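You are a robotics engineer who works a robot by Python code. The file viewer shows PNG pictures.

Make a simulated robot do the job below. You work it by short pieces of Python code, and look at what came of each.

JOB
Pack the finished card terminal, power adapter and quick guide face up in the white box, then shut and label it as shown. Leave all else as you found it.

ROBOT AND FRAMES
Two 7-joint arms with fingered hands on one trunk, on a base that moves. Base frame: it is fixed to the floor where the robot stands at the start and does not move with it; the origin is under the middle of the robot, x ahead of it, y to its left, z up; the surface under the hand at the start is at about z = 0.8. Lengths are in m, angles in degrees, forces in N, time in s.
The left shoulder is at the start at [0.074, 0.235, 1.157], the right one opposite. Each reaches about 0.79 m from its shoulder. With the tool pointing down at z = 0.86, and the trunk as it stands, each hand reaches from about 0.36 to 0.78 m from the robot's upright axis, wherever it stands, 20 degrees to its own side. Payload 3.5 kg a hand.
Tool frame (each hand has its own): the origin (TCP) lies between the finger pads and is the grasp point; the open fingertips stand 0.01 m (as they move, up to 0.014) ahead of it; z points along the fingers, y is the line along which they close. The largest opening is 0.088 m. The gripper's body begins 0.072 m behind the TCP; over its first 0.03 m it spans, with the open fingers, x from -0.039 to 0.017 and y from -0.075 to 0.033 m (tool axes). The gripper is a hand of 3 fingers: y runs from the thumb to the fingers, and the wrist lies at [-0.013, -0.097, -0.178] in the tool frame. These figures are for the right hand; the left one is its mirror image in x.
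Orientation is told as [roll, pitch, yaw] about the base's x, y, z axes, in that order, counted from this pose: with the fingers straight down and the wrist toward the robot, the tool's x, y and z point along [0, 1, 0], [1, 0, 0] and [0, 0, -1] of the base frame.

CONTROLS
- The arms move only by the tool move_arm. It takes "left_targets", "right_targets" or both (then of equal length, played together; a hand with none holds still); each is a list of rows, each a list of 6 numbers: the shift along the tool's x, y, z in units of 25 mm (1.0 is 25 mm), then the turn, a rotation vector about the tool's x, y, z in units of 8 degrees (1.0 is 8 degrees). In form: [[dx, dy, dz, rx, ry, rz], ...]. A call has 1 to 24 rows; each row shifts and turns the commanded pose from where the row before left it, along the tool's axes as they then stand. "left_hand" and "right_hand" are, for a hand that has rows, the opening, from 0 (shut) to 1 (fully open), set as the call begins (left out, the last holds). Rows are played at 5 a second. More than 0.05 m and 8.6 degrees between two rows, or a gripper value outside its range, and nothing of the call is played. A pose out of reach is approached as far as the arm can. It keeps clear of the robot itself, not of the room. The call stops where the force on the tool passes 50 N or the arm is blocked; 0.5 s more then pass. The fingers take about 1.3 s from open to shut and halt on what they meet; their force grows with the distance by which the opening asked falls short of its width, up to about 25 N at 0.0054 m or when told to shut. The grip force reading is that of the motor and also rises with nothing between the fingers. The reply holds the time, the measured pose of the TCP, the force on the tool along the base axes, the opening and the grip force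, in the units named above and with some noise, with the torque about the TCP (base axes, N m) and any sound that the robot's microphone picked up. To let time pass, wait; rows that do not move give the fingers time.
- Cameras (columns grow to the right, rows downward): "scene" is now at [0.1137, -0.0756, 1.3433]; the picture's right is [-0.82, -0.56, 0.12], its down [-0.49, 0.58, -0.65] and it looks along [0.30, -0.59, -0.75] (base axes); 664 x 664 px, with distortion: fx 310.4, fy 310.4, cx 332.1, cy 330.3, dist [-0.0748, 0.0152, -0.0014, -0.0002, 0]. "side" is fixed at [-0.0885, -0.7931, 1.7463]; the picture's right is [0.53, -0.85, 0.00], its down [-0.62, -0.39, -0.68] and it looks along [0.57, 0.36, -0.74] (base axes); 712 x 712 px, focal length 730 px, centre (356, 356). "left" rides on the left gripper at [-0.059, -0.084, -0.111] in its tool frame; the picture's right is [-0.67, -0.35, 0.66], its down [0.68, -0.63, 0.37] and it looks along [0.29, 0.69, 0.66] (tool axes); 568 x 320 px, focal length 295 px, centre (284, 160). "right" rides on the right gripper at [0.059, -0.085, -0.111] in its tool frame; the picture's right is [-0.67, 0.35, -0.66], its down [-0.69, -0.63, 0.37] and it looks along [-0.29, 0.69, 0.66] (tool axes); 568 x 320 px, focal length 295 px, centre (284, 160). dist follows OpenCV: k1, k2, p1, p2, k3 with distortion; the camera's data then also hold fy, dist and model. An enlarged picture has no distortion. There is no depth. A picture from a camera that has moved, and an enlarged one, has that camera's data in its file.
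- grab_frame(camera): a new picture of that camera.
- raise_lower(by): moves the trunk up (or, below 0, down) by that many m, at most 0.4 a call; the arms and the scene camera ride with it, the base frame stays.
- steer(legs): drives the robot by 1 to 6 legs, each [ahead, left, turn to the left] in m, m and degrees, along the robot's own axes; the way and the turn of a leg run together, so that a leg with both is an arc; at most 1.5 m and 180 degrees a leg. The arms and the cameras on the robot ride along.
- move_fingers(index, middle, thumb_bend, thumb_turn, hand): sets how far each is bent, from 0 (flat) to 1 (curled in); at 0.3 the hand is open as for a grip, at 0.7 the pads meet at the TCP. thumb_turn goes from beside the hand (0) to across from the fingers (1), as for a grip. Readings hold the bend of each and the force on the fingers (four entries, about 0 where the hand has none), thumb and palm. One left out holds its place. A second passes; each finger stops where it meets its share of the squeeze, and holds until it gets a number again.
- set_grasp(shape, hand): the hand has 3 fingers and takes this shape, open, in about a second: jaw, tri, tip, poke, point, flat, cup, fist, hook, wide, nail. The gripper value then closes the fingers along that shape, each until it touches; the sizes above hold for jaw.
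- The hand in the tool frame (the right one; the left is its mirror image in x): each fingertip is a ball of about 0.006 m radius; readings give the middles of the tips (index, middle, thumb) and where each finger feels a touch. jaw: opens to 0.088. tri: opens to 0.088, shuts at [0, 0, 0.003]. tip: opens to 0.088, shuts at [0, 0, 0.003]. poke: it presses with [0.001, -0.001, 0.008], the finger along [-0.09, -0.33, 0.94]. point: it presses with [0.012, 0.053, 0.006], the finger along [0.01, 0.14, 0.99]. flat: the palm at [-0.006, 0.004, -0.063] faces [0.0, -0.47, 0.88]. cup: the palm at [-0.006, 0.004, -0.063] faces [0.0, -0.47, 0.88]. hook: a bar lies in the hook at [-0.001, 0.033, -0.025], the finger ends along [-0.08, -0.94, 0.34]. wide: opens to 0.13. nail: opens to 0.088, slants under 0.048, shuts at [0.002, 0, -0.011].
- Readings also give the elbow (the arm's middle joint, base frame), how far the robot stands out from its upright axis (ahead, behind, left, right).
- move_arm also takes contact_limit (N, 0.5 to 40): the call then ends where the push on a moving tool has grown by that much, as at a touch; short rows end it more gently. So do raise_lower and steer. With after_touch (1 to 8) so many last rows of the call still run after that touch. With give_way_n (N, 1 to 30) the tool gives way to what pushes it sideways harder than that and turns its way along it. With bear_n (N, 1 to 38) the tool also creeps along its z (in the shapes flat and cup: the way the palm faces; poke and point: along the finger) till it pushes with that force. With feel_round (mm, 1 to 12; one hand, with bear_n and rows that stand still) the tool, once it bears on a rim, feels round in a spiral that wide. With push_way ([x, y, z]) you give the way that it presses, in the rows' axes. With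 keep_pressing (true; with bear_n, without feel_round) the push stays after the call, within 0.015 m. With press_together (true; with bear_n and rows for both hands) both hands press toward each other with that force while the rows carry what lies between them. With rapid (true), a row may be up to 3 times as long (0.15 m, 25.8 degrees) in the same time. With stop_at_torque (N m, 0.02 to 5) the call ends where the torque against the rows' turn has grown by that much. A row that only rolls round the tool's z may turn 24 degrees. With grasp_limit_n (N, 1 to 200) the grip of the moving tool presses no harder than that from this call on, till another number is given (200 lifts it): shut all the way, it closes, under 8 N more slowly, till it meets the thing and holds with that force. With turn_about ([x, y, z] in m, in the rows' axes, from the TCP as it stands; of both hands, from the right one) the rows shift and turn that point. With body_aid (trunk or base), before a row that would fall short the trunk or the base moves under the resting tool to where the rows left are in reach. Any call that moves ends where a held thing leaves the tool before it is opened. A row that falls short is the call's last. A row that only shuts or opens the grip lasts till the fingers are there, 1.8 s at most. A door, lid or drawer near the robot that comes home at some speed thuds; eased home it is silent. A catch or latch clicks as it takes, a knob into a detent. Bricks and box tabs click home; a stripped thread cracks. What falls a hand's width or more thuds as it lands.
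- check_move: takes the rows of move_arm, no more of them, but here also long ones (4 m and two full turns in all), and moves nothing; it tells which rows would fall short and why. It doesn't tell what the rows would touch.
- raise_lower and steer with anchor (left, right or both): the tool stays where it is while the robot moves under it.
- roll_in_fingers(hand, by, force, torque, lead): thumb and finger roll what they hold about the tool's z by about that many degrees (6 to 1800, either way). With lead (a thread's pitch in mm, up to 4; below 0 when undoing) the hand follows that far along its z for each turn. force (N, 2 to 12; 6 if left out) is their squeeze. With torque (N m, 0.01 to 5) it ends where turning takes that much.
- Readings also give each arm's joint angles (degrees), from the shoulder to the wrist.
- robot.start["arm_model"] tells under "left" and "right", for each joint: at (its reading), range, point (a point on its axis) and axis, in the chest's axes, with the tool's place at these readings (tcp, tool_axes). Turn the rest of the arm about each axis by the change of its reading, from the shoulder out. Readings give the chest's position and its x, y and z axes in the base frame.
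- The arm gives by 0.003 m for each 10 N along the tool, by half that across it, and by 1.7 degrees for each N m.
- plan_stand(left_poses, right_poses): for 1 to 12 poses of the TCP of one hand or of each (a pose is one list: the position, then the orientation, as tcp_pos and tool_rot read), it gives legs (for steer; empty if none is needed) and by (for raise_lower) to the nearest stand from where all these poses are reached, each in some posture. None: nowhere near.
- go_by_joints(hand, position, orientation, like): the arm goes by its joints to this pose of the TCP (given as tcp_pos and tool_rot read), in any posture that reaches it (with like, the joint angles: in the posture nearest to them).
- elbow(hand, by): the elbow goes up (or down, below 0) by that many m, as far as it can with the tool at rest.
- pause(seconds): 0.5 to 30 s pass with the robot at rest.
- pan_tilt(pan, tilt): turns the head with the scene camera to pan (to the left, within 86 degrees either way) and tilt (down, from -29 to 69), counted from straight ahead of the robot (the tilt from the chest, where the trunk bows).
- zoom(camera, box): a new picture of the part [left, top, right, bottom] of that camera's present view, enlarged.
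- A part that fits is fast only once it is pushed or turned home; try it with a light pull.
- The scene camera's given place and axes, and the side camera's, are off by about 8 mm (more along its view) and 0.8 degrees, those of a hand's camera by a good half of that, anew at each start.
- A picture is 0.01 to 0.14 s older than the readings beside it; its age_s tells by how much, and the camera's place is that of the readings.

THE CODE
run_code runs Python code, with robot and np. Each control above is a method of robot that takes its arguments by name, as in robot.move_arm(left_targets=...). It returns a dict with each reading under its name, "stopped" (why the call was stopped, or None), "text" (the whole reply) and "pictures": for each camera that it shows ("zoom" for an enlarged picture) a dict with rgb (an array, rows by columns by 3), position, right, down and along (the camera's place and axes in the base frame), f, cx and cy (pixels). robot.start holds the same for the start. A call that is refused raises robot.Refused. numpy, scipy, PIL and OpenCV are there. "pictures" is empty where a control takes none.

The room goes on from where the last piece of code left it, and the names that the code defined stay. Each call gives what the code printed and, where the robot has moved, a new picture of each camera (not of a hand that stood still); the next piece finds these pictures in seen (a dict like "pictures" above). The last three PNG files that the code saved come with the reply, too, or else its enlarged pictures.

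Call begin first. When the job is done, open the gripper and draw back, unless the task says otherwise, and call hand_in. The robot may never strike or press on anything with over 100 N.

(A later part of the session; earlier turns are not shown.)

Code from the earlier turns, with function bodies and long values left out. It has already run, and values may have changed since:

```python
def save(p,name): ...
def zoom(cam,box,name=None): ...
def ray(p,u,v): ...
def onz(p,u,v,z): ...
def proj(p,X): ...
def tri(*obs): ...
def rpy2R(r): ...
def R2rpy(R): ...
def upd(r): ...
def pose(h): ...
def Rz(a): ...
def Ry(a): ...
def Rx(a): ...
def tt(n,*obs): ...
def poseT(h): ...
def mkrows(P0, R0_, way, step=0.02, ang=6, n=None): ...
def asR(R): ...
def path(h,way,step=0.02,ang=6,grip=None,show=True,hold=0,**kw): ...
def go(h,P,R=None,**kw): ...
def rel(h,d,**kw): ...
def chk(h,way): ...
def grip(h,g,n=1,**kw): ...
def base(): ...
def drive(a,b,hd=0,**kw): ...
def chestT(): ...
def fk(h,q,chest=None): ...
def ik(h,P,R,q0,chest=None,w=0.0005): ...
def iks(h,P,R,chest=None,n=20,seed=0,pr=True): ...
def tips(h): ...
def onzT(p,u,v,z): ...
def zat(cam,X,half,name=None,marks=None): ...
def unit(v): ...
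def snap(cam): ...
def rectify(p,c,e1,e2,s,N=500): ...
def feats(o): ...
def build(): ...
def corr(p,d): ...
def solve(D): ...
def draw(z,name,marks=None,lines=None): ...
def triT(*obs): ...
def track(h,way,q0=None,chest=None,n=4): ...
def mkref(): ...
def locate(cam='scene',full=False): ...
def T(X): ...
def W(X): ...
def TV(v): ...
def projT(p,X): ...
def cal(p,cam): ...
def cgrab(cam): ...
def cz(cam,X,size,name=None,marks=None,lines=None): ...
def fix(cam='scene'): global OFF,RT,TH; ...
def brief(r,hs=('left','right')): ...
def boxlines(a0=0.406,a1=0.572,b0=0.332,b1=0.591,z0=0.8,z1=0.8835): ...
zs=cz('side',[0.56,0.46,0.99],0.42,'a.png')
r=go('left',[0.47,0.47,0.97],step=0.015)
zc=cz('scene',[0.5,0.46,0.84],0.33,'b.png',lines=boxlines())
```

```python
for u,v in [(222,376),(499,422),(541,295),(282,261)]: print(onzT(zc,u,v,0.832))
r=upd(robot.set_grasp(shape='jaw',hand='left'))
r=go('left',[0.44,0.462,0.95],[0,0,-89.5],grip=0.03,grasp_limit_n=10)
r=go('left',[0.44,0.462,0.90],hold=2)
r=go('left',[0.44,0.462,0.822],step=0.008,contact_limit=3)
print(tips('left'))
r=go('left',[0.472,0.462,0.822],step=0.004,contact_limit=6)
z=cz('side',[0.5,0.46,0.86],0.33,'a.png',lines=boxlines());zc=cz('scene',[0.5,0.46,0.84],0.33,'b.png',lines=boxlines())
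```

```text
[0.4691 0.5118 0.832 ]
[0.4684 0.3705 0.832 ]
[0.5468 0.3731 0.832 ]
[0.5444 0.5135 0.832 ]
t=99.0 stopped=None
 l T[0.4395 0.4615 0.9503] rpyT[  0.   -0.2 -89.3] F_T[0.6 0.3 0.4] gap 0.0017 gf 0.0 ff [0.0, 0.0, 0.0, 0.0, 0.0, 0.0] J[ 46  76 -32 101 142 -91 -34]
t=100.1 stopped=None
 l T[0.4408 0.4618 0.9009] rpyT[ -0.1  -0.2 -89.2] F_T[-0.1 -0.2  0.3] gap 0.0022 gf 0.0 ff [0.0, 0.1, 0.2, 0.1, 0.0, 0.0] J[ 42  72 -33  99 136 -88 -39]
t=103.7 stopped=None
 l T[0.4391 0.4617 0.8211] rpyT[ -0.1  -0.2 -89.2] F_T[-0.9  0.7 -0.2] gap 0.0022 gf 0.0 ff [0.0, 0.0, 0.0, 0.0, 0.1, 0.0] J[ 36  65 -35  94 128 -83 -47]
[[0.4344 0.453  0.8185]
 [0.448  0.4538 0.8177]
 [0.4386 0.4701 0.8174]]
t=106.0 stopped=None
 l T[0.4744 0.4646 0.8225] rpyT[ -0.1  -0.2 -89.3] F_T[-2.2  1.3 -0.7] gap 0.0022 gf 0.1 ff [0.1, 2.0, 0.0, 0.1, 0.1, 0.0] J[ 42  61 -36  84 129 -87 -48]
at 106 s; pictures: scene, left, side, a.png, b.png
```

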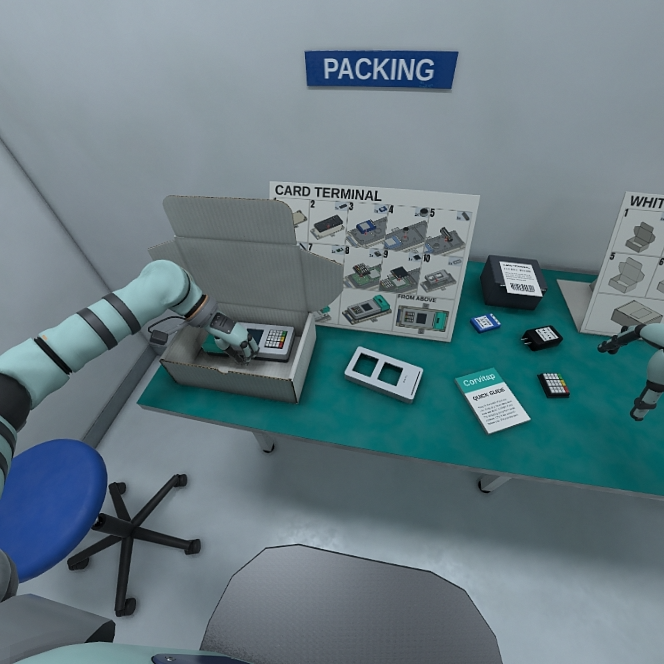

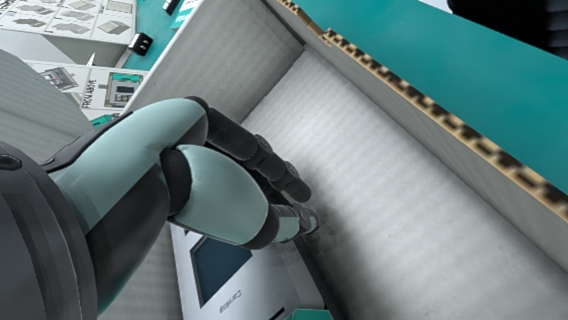

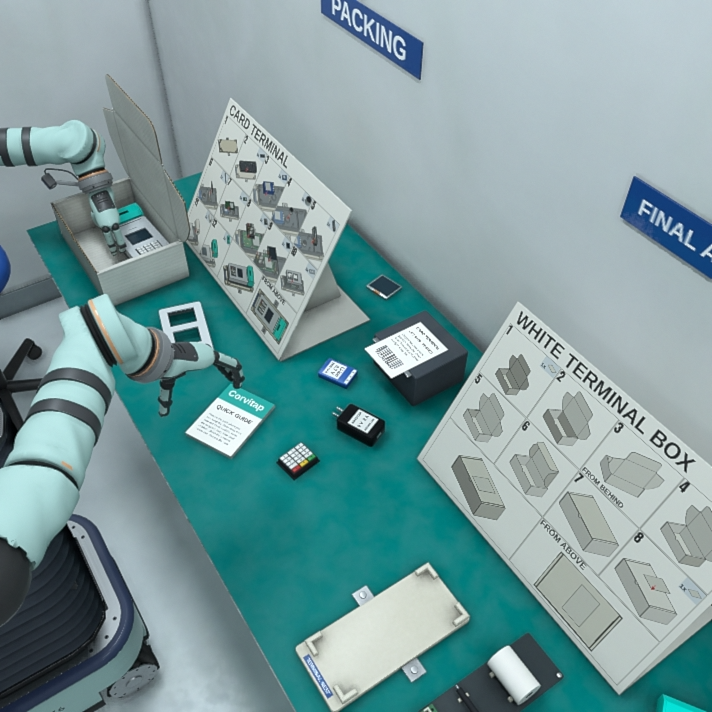

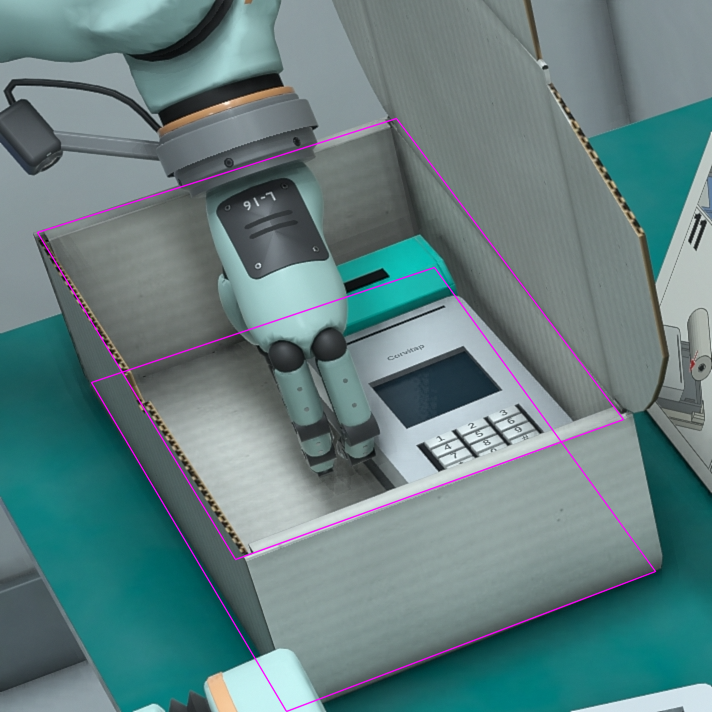

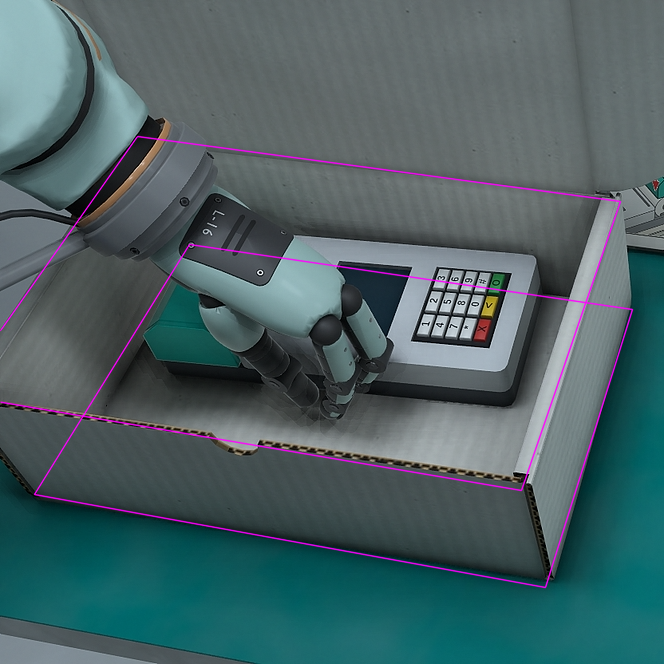

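```python
r=rel('left',[-0.012,0,0],step=0.006,show=False)
r=go('left',[0.455,0.462,0.98],step=0.02,show=False)
r=go('left',[0.45,0.43,1.0],[0,0,0],grip=0.75,show=False)
zb=cz('scene',[0.5,0.46,0.84],0.33,'c.png')
r=drive(0.03,-0.42,0)
upd(robot.pan_tilt(pan=15,tilt=42));fix();print(base())
r=go('left',[0.655,-0.165,0.93],[0,0,23],hold=2)
def rectl(c,l,w,yaw,z):
    R=Rz(yaw);return [np.r_[c[:2],z]+R@[l/2*i,w/2*j,0] for i,j in[(-1,-1),(1,-1),(1,1),(-1,1),(-1,-1)]]
z=cz('side',[0.6575,-0.165,0.84],0.25,'a.png',tips('left'),[rectl([0.6575,-0.165],0.041,0.066,23,0.824)]);z=cz('scene',[0.6575,-0.165,0.84],0.25,'b.png',tips('left'),[rectl([0.6575,-0.165],0.041,0.066,23,0.824)])
```

```text
base (array([ 0.0314, -0.4236]), np.float64(0.14520485348197099)) [0.521, 0.261, 0.571, 0.601]
t=116.1 stopped=None
 l T[ 0.4911 -0.1706  0.9989] rpyT[ 0.  -0.1 -1.4] F_T[ 0.8 -0.3  0.8] gap 0.0698 gf 0.1 ff [0.1, 0.0, 0.0, 0.1, 0.0, 0.0] J[ 61  84 -44 132  88 -89  91]
 r T[ 0.4498 -0.7274  1.0014] rpyT[ 0.   0.  -0.1] F_T[ 0.3 -0.3 -0.9] gap 0.0830 gf 0.1 ff [0.0, 0.0, 0.1, 0.0, 0.0, 0.1] J[ 36  96 -22 137  90 -80  85]
world->odo shift [-0.0008  0.0041  0.0002] turn 0.02 n [435, 134] rms 0.19
(array([ 0.0321, -0.4275]), np.float64(0.12046187633258398))
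t=119.8 stopped=None
 l T[ 0.6536 -0.167   0.9316] rpyT[ 0.2  0.1 23. ] F_T[-0.2  0.5  0. ] gap 0.0698 gf 0.1 ff [0.0, 0.0, 0.0, 0.0, 0.0, 0.0] J[ 69  56 -54  90  74 -97 100]
at 120 s; pictures: scene, right, left, side, c.png, a.png, b.png
```

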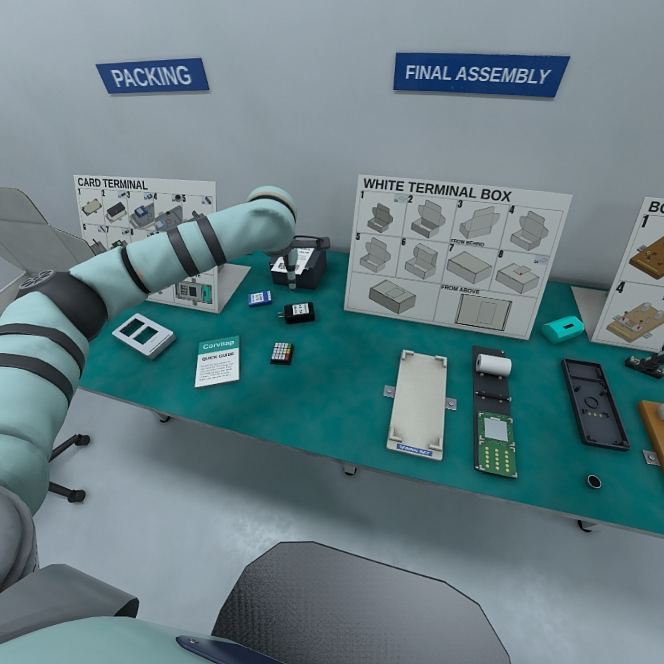

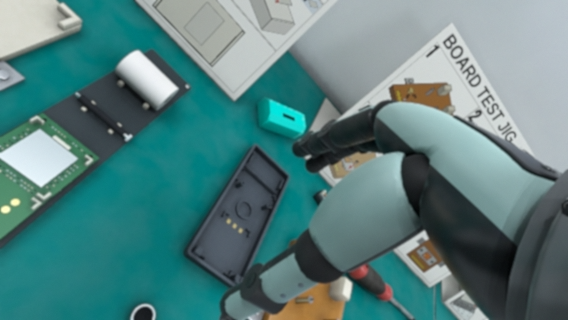

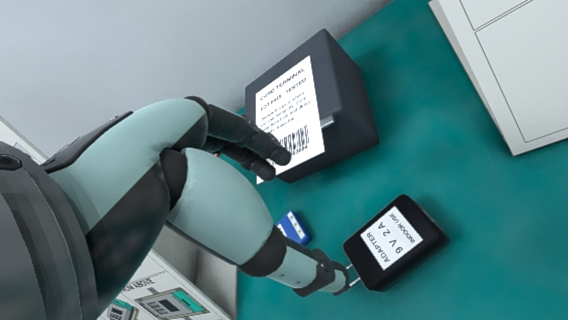

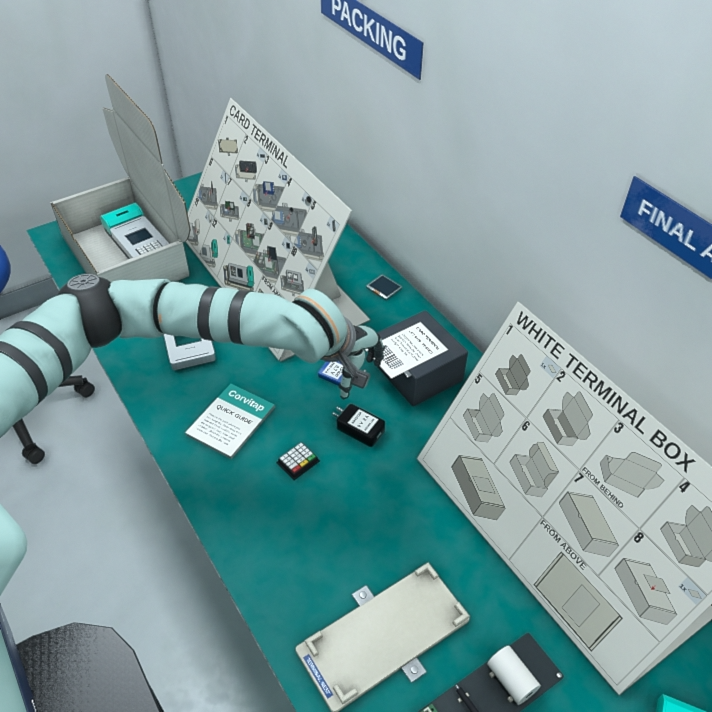

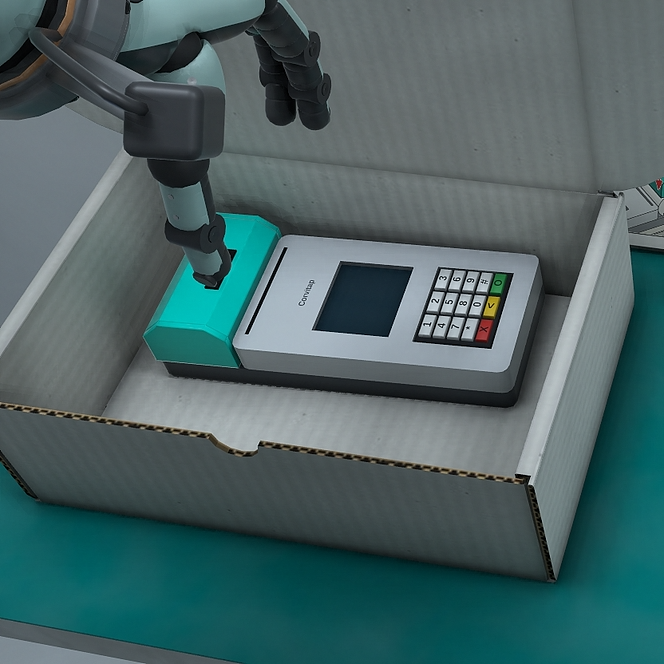

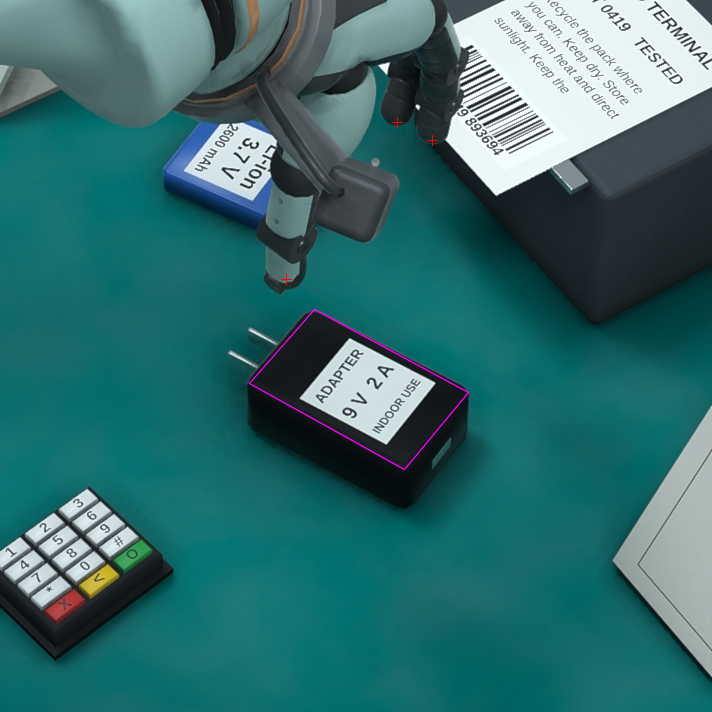

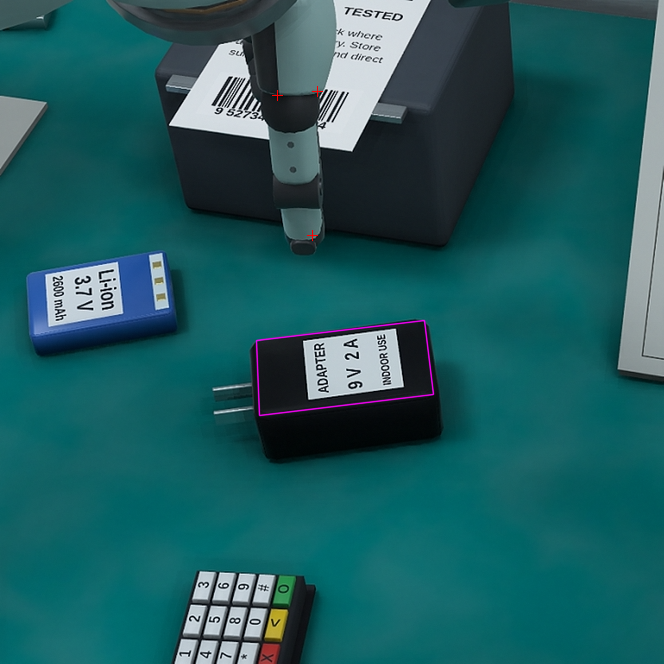

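```python
r=go('left',[0.6565,-0.166,0.86],step=0.012,show=False)
r=go('left',[0.6565,-0.166,0.8175],step=0.007,contact_limit=3);print(tips('left'))
z=cz('side',[0.6575,-0.165,0.83],0.2,'a.png',tips('left'),[rectl([0.6575,-0.165],0.041,0.066,23,0.824)])
```

```text
t=123.5 stopped=None
 l T[ 0.6582 -0.1653  0.8169] rpyT[ 0.2  0.1 23. ] F_T[0.7 0.4 0.6] gap 0.0698 gf 0.1 ff [0.1, 0.1, 0.0, 0.0, 0.1, 0.0] J[ 60  48 -58  81  58 -82  97]
[[ 0.6956 -0.1548  0.8127]
 [ 0.6906 -0.1413  0.8125]
 [ 0.6215 -0.1806  0.8142]]
at 123 s; pictures: scene, left, side, a.png
```

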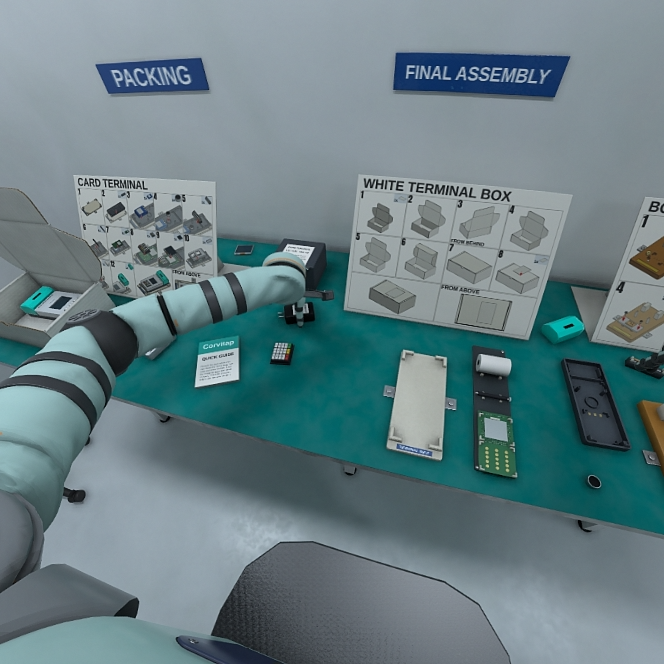

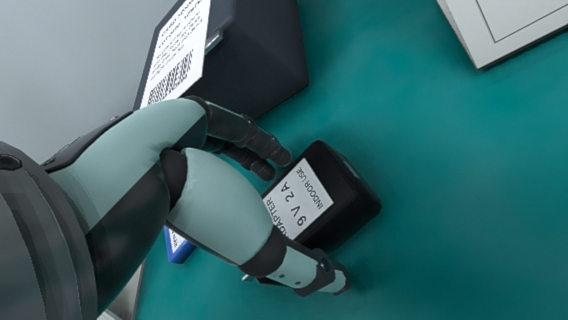

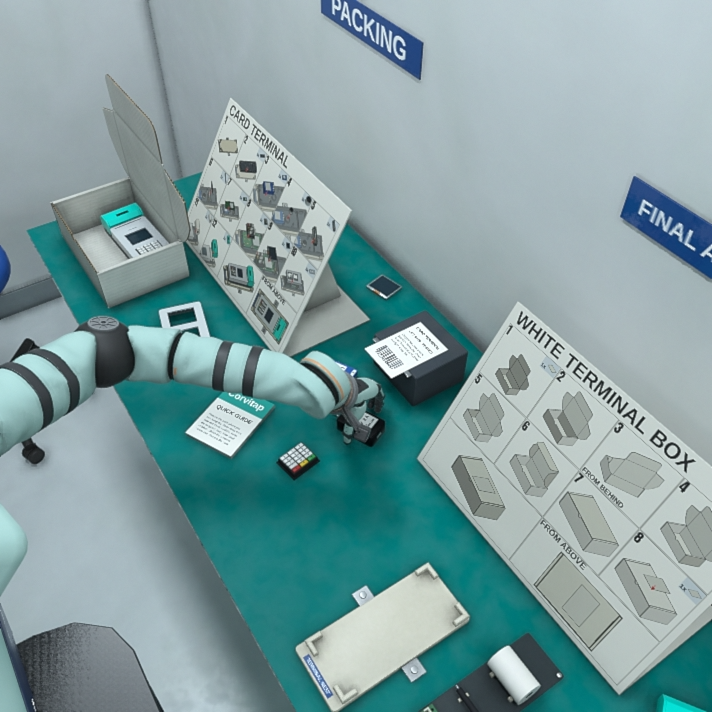

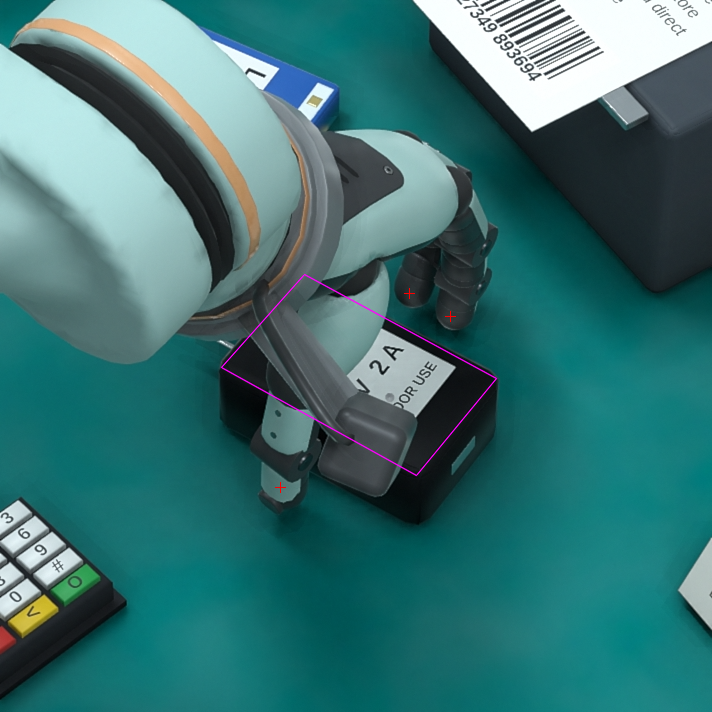

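```python
r=grip('left',0.0,n=10,grasp_limit_n=12);print(r['left_fingertips'],r.get('left_touch'))
Pg=poseT('left')[0]
r=rel('left',[0,0,0.03],step=0.008)
if r['left_finger_gap']>0.03:
    r=path('left',[([0.64,-0.166,0.95],None),([0.48,-0.16,0.99],[0,0,0])],step=0.018)
    r=drive(0.0,0.19,0)
    upd(robot.pan_tilt(pan=15,tilt=42));fix();print(base())
    zs=cz('side',[0.5,0.46,0.88],0.36,'a.png',lines=boxlines(0.409,0.575));zc=cz('scene',[0.5,0.46,0.86],0.36,'b.png',lines=boxlines(0.409,0.575))
```

```text
t=126.8 stopped=None
 l T[ 0.6582 -0.1651  0.8167] rpyT[ 0.2  0.1 23. ] F_T[-0.5  0.4  0.1] gap 0.0362 gf 12.4 ff [7.5, 4.2, 0.0, 0.0, 11.7, 0.1] J[ 60  48 -58  81  58 -82  97]
[[-0.0059, 0.0188, 0.0037], [0.0106, 0.0193, 0.0027], [-0.0003, -0.0333, 0.0028]] [[-0.0061, 0.0152, 0.003], [0.0101, 0.015, 0.003], [0.0, -0.0289, 0.0027]]
t=127.9 stopped=None
 l T[ 0.6573 -0.1669  0.8486] rpyT[ 0.1  0.  23. ] F_T[-1.  -0.2 -0.6] gap 0.0362 gf 11.7 ff [7.4, 4.2, 0.1, 0.0, 11.6, 0.1] J[ 62  50 -56  84  62 -86  98]
t=131.7 stopped=None
 l T[ 0.4801 -0.1576  0.9867] rpyT[ 0.  -0.1  0.1] F_T[ 0.4  0.2 -0.3] gap 0.0349 gf 11.8 ff [7.6, 3.8, 0.1, 0.0, 11.6, 0.1] J[ 55  88 -42 134  86 -86  91]
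base (array([-0.0057,  0.1936]), np.float64(1.0204618763325861)) [0.498, 0.263, 0.583, 0.599]
t=135.6 stopped=None
 l T[0.4386 0.4735 0.9861] rpyT[-0.1 -0.1  1.2] F_T[ 0.6 -0.5 -0.5] gap 0.0349 gf 12.4 ff [7.6, 3.8, 0.0, 0.0, 11.5, 0.0] J[ 55  88 -42 134  86 -86  91]
 r T[ 0.4223 -0.099   1.0015] rpyT[-0.1  0.   1.1] F_T[ 0.3 -0.7  0.1] gap 0.0830 gf 0.0 ff [0.0, 0.1, 0.1, 0.1, 0.0, 0.1] J[ 36  97 -21 137  90 -80  85]
world->odo shift [ 0.0012 -0.0042  0.0002] turn -0.04 n [709] rms 0.19
(array([-0.0069,  0.1977]), np.float64(1.0569866264365508))
at 137 s; pictures: scene, right, left, side, a.png, b.png
```

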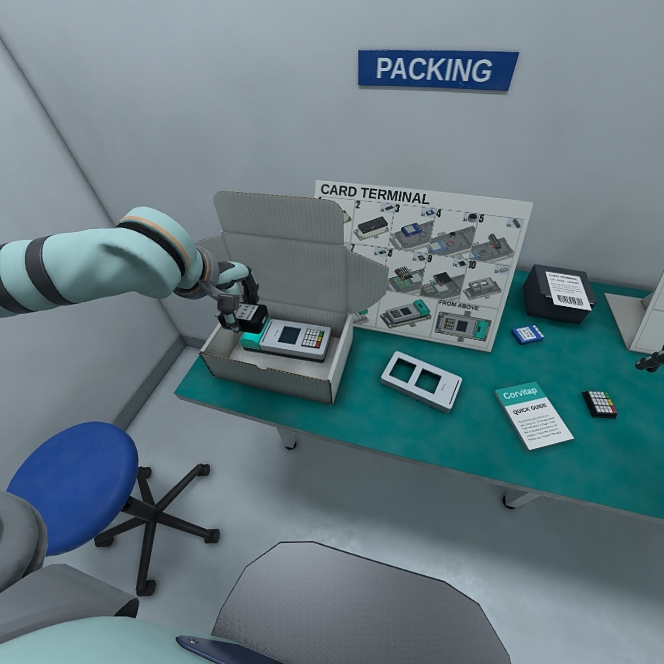

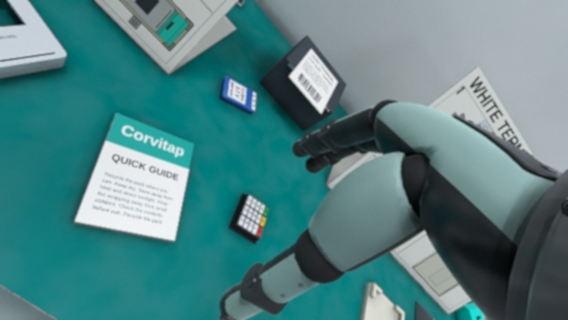

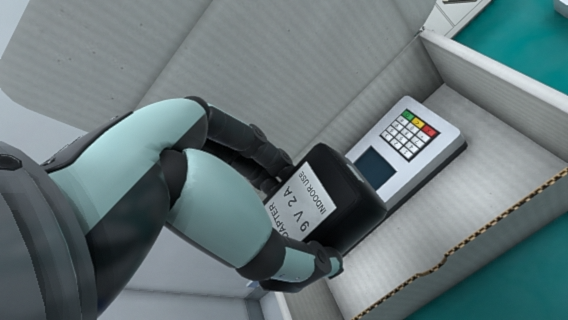

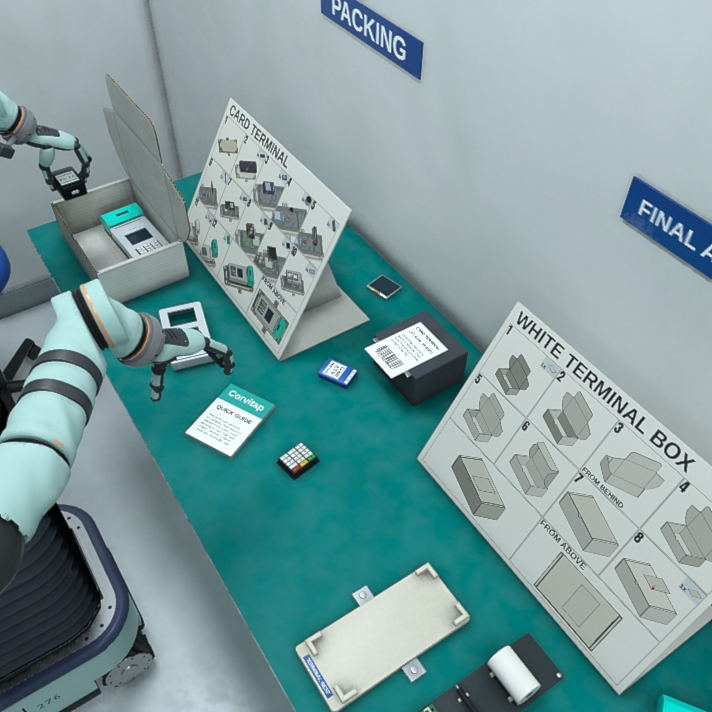

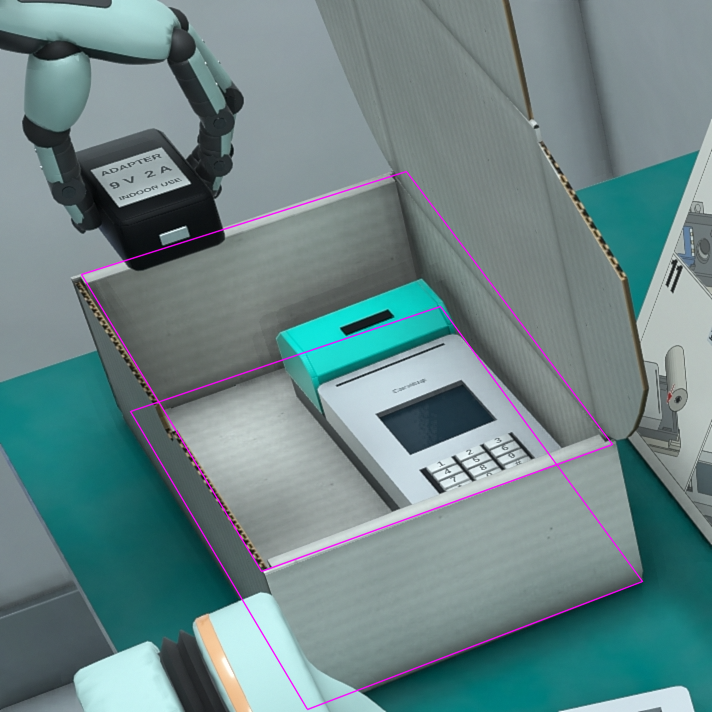

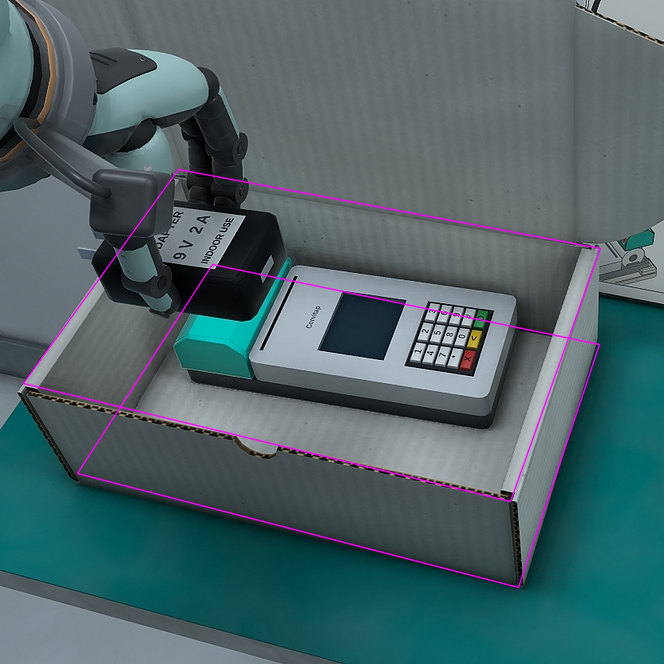

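```python
for n,s_,c_ in [('FR',(266,572),(517,501)),('FL',(74,279),(20,389)),('BR',(615,441),(599,247))]: print(n,*triT((zs,*s_),(zc,*c_)))
for u,v in [(250,361),(490,398),(517,294),(291,263)]: print(onzT(zc,u,v,0.832))
def ontool(p,u,v,h,x=0.0):
    P,R=poseT(h);o,d=ray(p,u,v);o=R.T@(T(o)-P);d=R.T@TV(d);return o+d*(x-o[0])/d[0]
for n,uv in dict(thtip=(75,222),thj=(50,190),thm=(25,133),thb=(25,85),ftip=(222,190),fj=(232,160),fm=(243,100),fk=(194,40)).items(): print(n,ontool(zs,*uv,'left',0 if n[0]=='t' else 0.005))
z=cz('side',poseT('left')[0]+[-0.04,0,0.06],0.26,'a.png',tips('left'))
for uv in [(100,100)]: pass
zh=z
```

```text
FR [0.4102 0.3292 0.8838] [0.0006, 0.0006]
FL [0.4055 0.5909 0.8824] [0.0004, 0.0004]
BR [0.5765 0.3332 0.883 ] [0.0006, 0.0006]
[0.4867 0.5136 0.832 ]
[0.4976 0.3737 0.832 ]
[0.5742 0.3817 0.832 ]
[0.5631 0.5227 0.832 ]
thtip [ 0.     -0.0373  0.0023]
thj [ 0.     -0.0427 -0.0163]
thm [ 0.     -0.0444 -0.0455]
thb [ 0.     -0.0377 -0.0666]
ftip [0.005  0.0283 0.013 ]
fj [0.005  0.0365 0.0001]
fm [ 0.005   0.0488 -0.0265]
fk [ 0.005   0.036  -0.0608]
at 137 s; pictures: a.png
```

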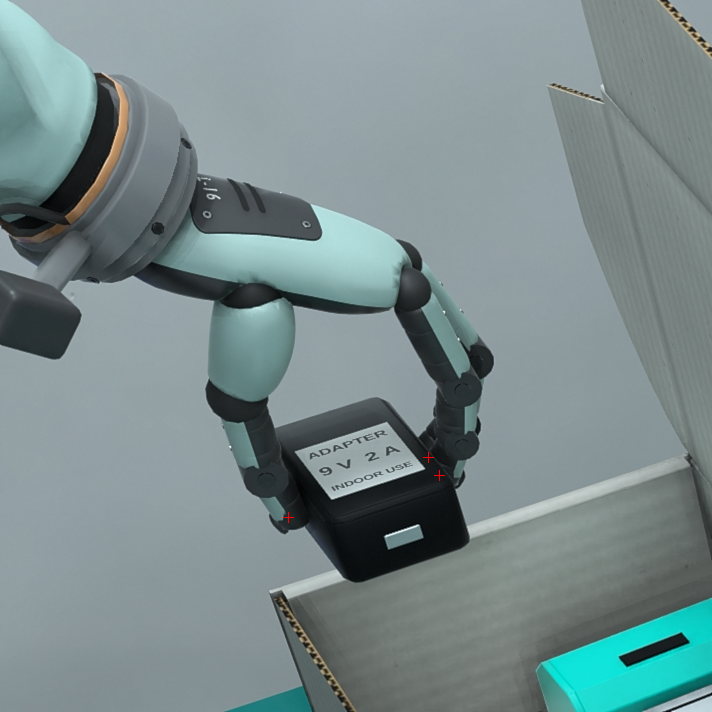

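```python
r=go('left',[0.460,0.435,0.93],[0,0,2.5],step=0.015,hold=2)
r=go('left',[0.460,0.435,0.86],step=0.008,contact_limit=2.5)
if not r['stopped']: r=go('left',[0.460,0.435,0.814],step=0.004,contact_limit=2.5)
r=upd(robot.pause(seconds=0.5));brief(r,('left',));print(r['left_fingertips'],r.get('left_touch'))
z=cz('side',[0.48,0.44,0.86],0.25,'a.png');z=cz('scene',[0.48,0.44,0.85],0.28,'b.png')
```

```text
t=138.1 stopped=None
 l T[0.4582 0.435  0.9303] rpyT[0.2 0.1 2.4] F_T[-0.7  0.  -1.5] gap 0.0358 gf 11.6 ff [7.6, 4.8, 0.1, 0.0, 12.4, 0.0] J[ 56  73 -49 130  75 -93  99]
t=141.2 stopped=None
 l T[0.4602 0.4354 0.8625] rpyT[0.2 0.1 2.4] F_T[-0.5 -0.8 -0.1] gap 0.0372 gf 12.1 ff [7.9, 4.1, 0.0, 0.0, 11.8, 0.0] J[ 48  68 -53 126  61 -87  97]
t=143.5 stopped=stopped in row 9 (left hand): the force on the tool changed by as much as was asked; the commanded pose now lies on the row's line, as far along as the tool got
 l T[0.4612 0.4346 0.8361] rpyT[ 0.2 -0.   2.4] F_T[-0.3  0.5 -0.1] gap 0.0372 gf 12.6 ff [7.8, 5.2, 0.1, 0.0, 12.5, 0.1] J[ 45  66 -54 123  56 -85  97]
t=144.1 stopped=None
 l T[0.4611 0.4344 0.8361] rpyT[0.2 0.1 2.4] F_T[-0.2  0.2  0.1] gap 0.0372 gf 11.8 ff [7.8, 5.0, 0.1, 0.0, 12.5, 0.0] J[ 45  66 -54 123  56 -85  96]
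[[-0.0056, 0.0181, 0.0022], [0.0092, 0.0178, 0.0025], [-0.0003, -0.0342, 0.003]] [[-0.0048, 0.0139, 0.0032], [0.0097, 0.0157, 0.003], [-0.0008, -0.0299, 0.0033]]
at 144 s; pictures: scene, left, side, a.png, b.png
```

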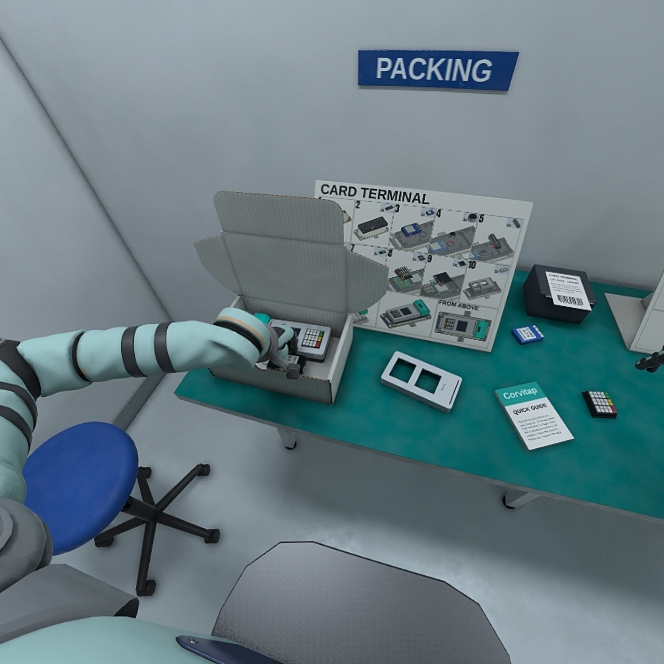

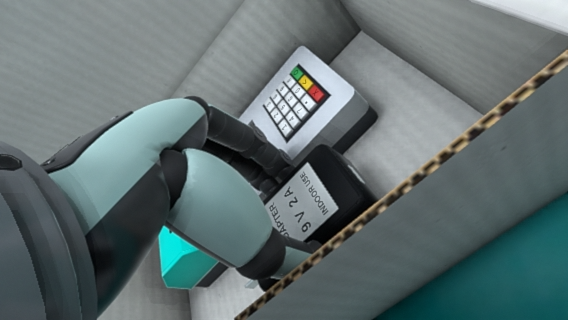

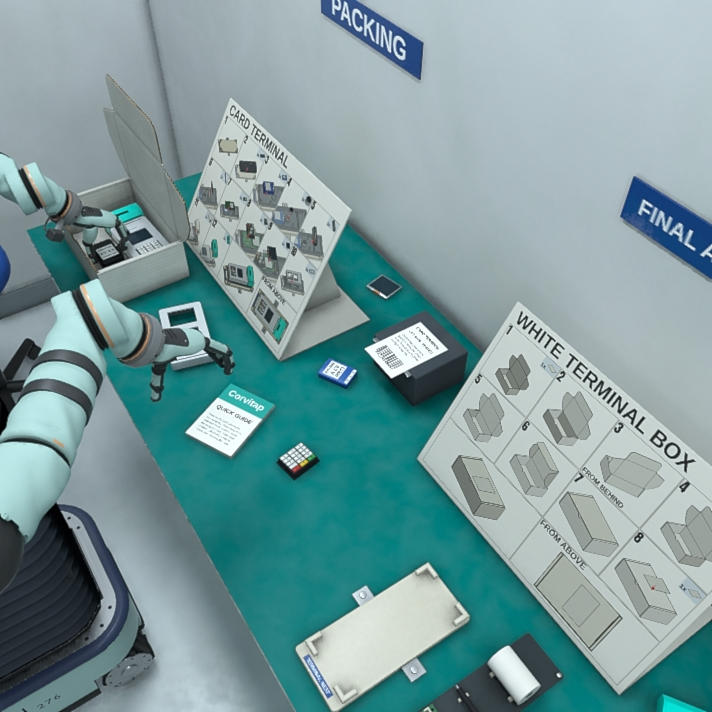

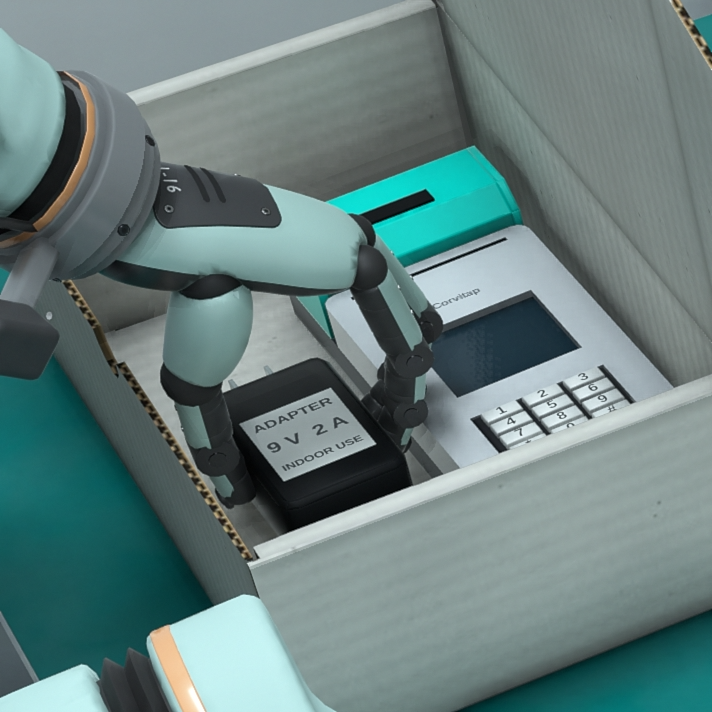

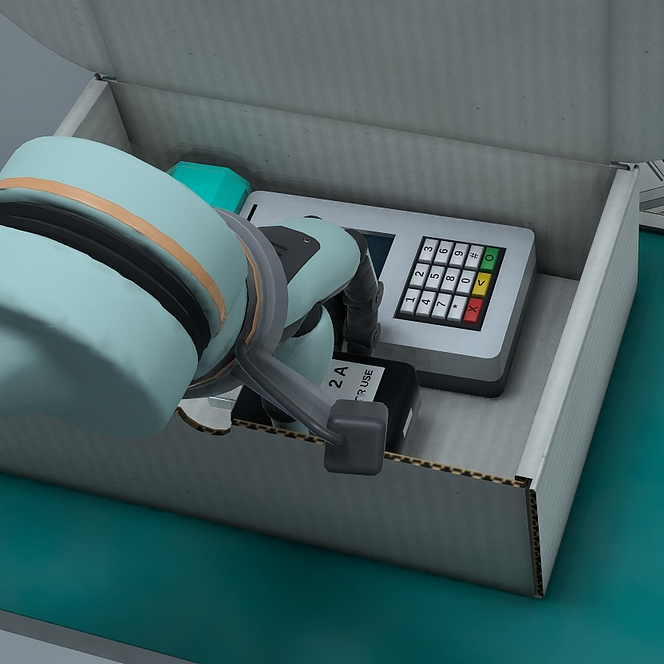

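```python
r=go('left',[0.4615,0.4345,0.838],[0,5,2.5],ang=2.5,hold=2)
r=go('left',[0.4615,0.4345,0.814],step=0.004,contact_limit=3)
r=upd(robot.pause(seconds=0.5));brief(r,('left',));print(r['left_fingertips'],r.get('left_touch'))
z=cz('side',[0.48,0.44,0.86],0.25,'a.png');z=cz('scene',[0.48,0.44,0.85],0.28,'b.png')
```

```text
t=144.9 stopped=None
 l T[0.4611 0.4344 0.839 ] rpyT[-0.1  4.9  2.9] F_T[-1.5 -1.1  0. ] gap 0.0372 gf 12.1 ff [7.5, 7.4, 0.1, 0.0, 13.0, 0.0] J[ 48  65 -54 121  64 -86  95]
t=145.8 stopped=stopped in row 2 (left hand): the force on the tool changed by as much as was asked; the commanded pose now lies on the row's line, as far along as the tool got
 l T[0.4618 0.4345 0.8389] rpyT[-0.1  4.8  2.9] F_T[-0.4  0.4 -0.2] gap 0.0367 gf 11.6 ff [7.7, 5.8, 0.0, 0.0, 11.9, 0.0] J[ 48  65 -54 121  64 -86  95]
t=146.3 stopped=None
 l T[0.4616 0.4348 0.8388] rpyT[-0.2  4.7  2.8] F_T[-0.8 -0.4  1.3] gap 0.0367 gf 11.3 ff [7.8, 6.5, 0.1, 0.1, 12.0, 0.0] J[ 48  65 -54 121  64 -86  95]
[[-0.005, 0.0168, 0.0029], [0.0092, 0.0178, 0.0025], [0.0004, -0.0348, 0.0022]] [[-0.0046, 0.0141, 0.003], [0.0088, 0.019, 0.004], [-0.0005, -0.0302, 0.0034]]
at 146 s; pictures: scene, left, side, a.png, b.png
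```

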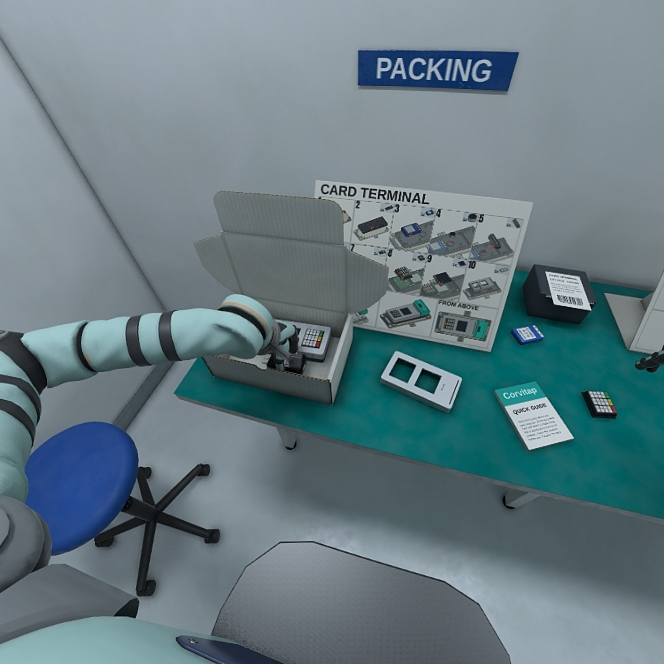

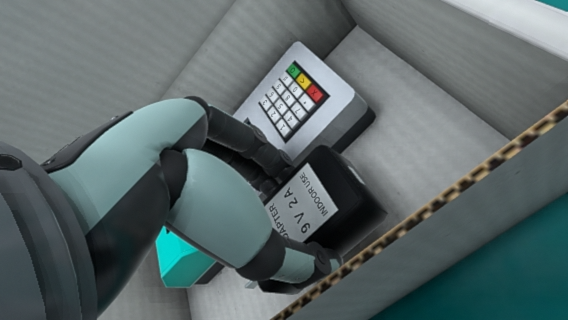

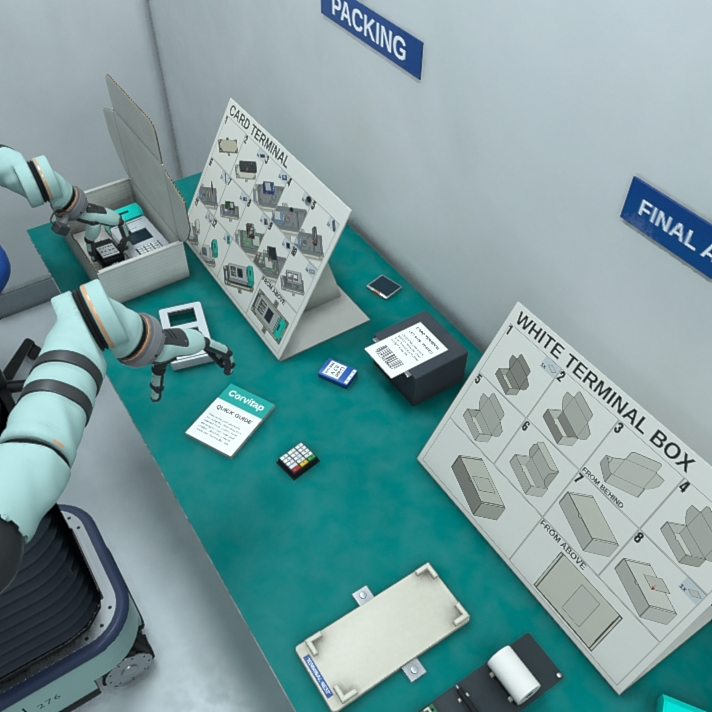

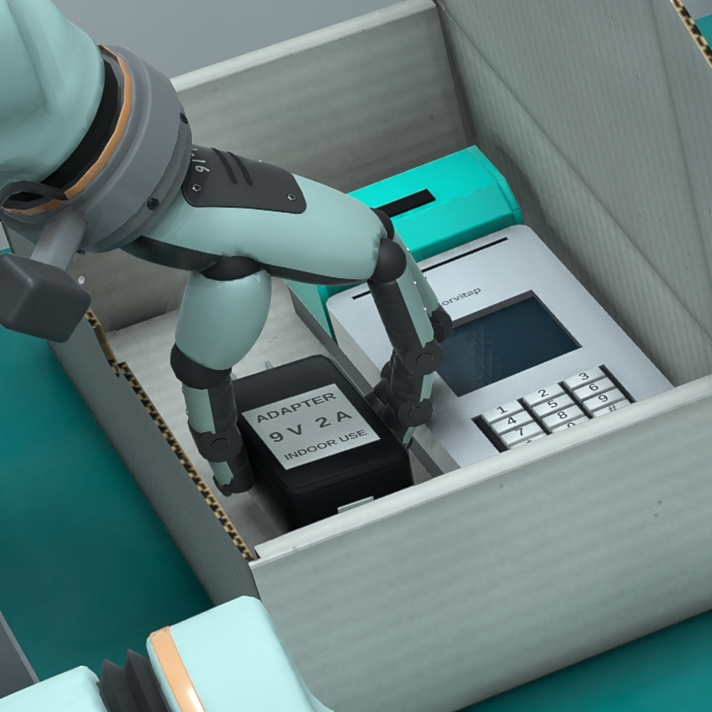

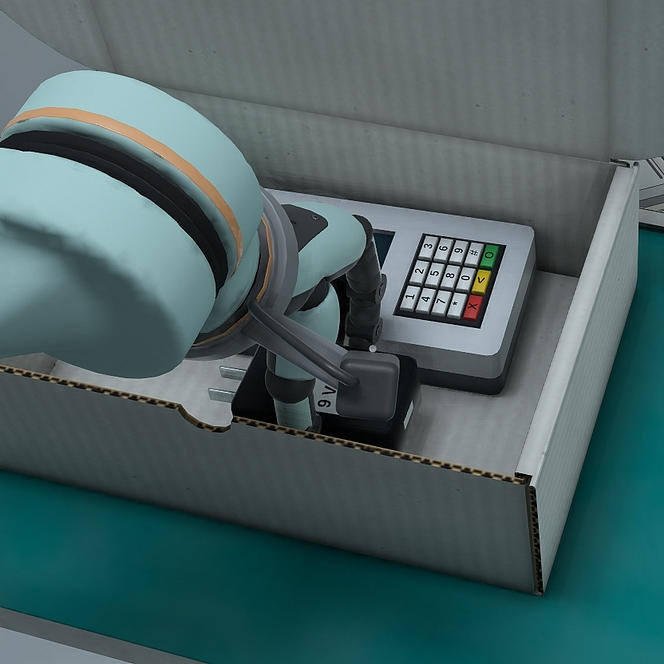

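```python
r=go('left',[0.456,0.430,0.839],[0,4,3.5],ang=2.5,step=0.003,hold=2)
r=go('left',[0.456,0.430,0.814],step=0.004,contact_limit=3.5)
r=upd(robot.pause(seconds=0.5));brief(r,('left',));print(r['left_fingertips'],r.get('left_touch'))
z=cz('side',[0.48,0.44,0.86],0.25,'a.png');z=cz('scene',[0.48,0.44,0.85],0.28,'b.png')
```

```text
t=147.4 stopped=None
 l T[0.4569 0.431  0.8386] rpyT[-0.1  4.3  3.5] F_T[-0.6 -0.3 -0.8] gap 0.0369 gf 12.0 ff [8.2, 3.6, 0.0, 0.0, 11.7, 0.0] J[ 48  65 -54 122  63 -88  97]
t=148.7 stopped=stopped in row 4 (left hand): the force on the tool changed by as much as was asked; the commanded pose now lies on the row's line, as far along as the tool got
 l T[0.4548 0.4293 0.8328] rpyT[-0.1  4.2  3.5] F_T[-2.   0.3 -1.1] gap 0.0362 gf 11.7 ff [7.2, 7.1, 0.0, 0.1, 12.1, 0.1] J[ 47  64 -55 122  62 -88  97]
t=149.2 stopped=None
 l T[0.4549 0.4295 0.8328] rpyT[-0.1  4.2  3.5] F_T[-2.  -0.8 -0.6] gap 0.0362 gf 11.5 ff [7.1, 7.3, 0.0, 0.0, 12.2, 0.0] J[ 47  64 -55 122  62 -88  97]
[[-0.005, 0.0168, 0.0029], [0.0092, 0.0168, 0.0029], [0.0004, -0.0348, 0.0022]] [[-0.0048, 0.0144, 0.0029], [0.0095, 0.0146, 0.0035], [0.0002, -0.0302, 0.0025]]
at 149 s; pictures: scene, left, side, a.png, b.png
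```

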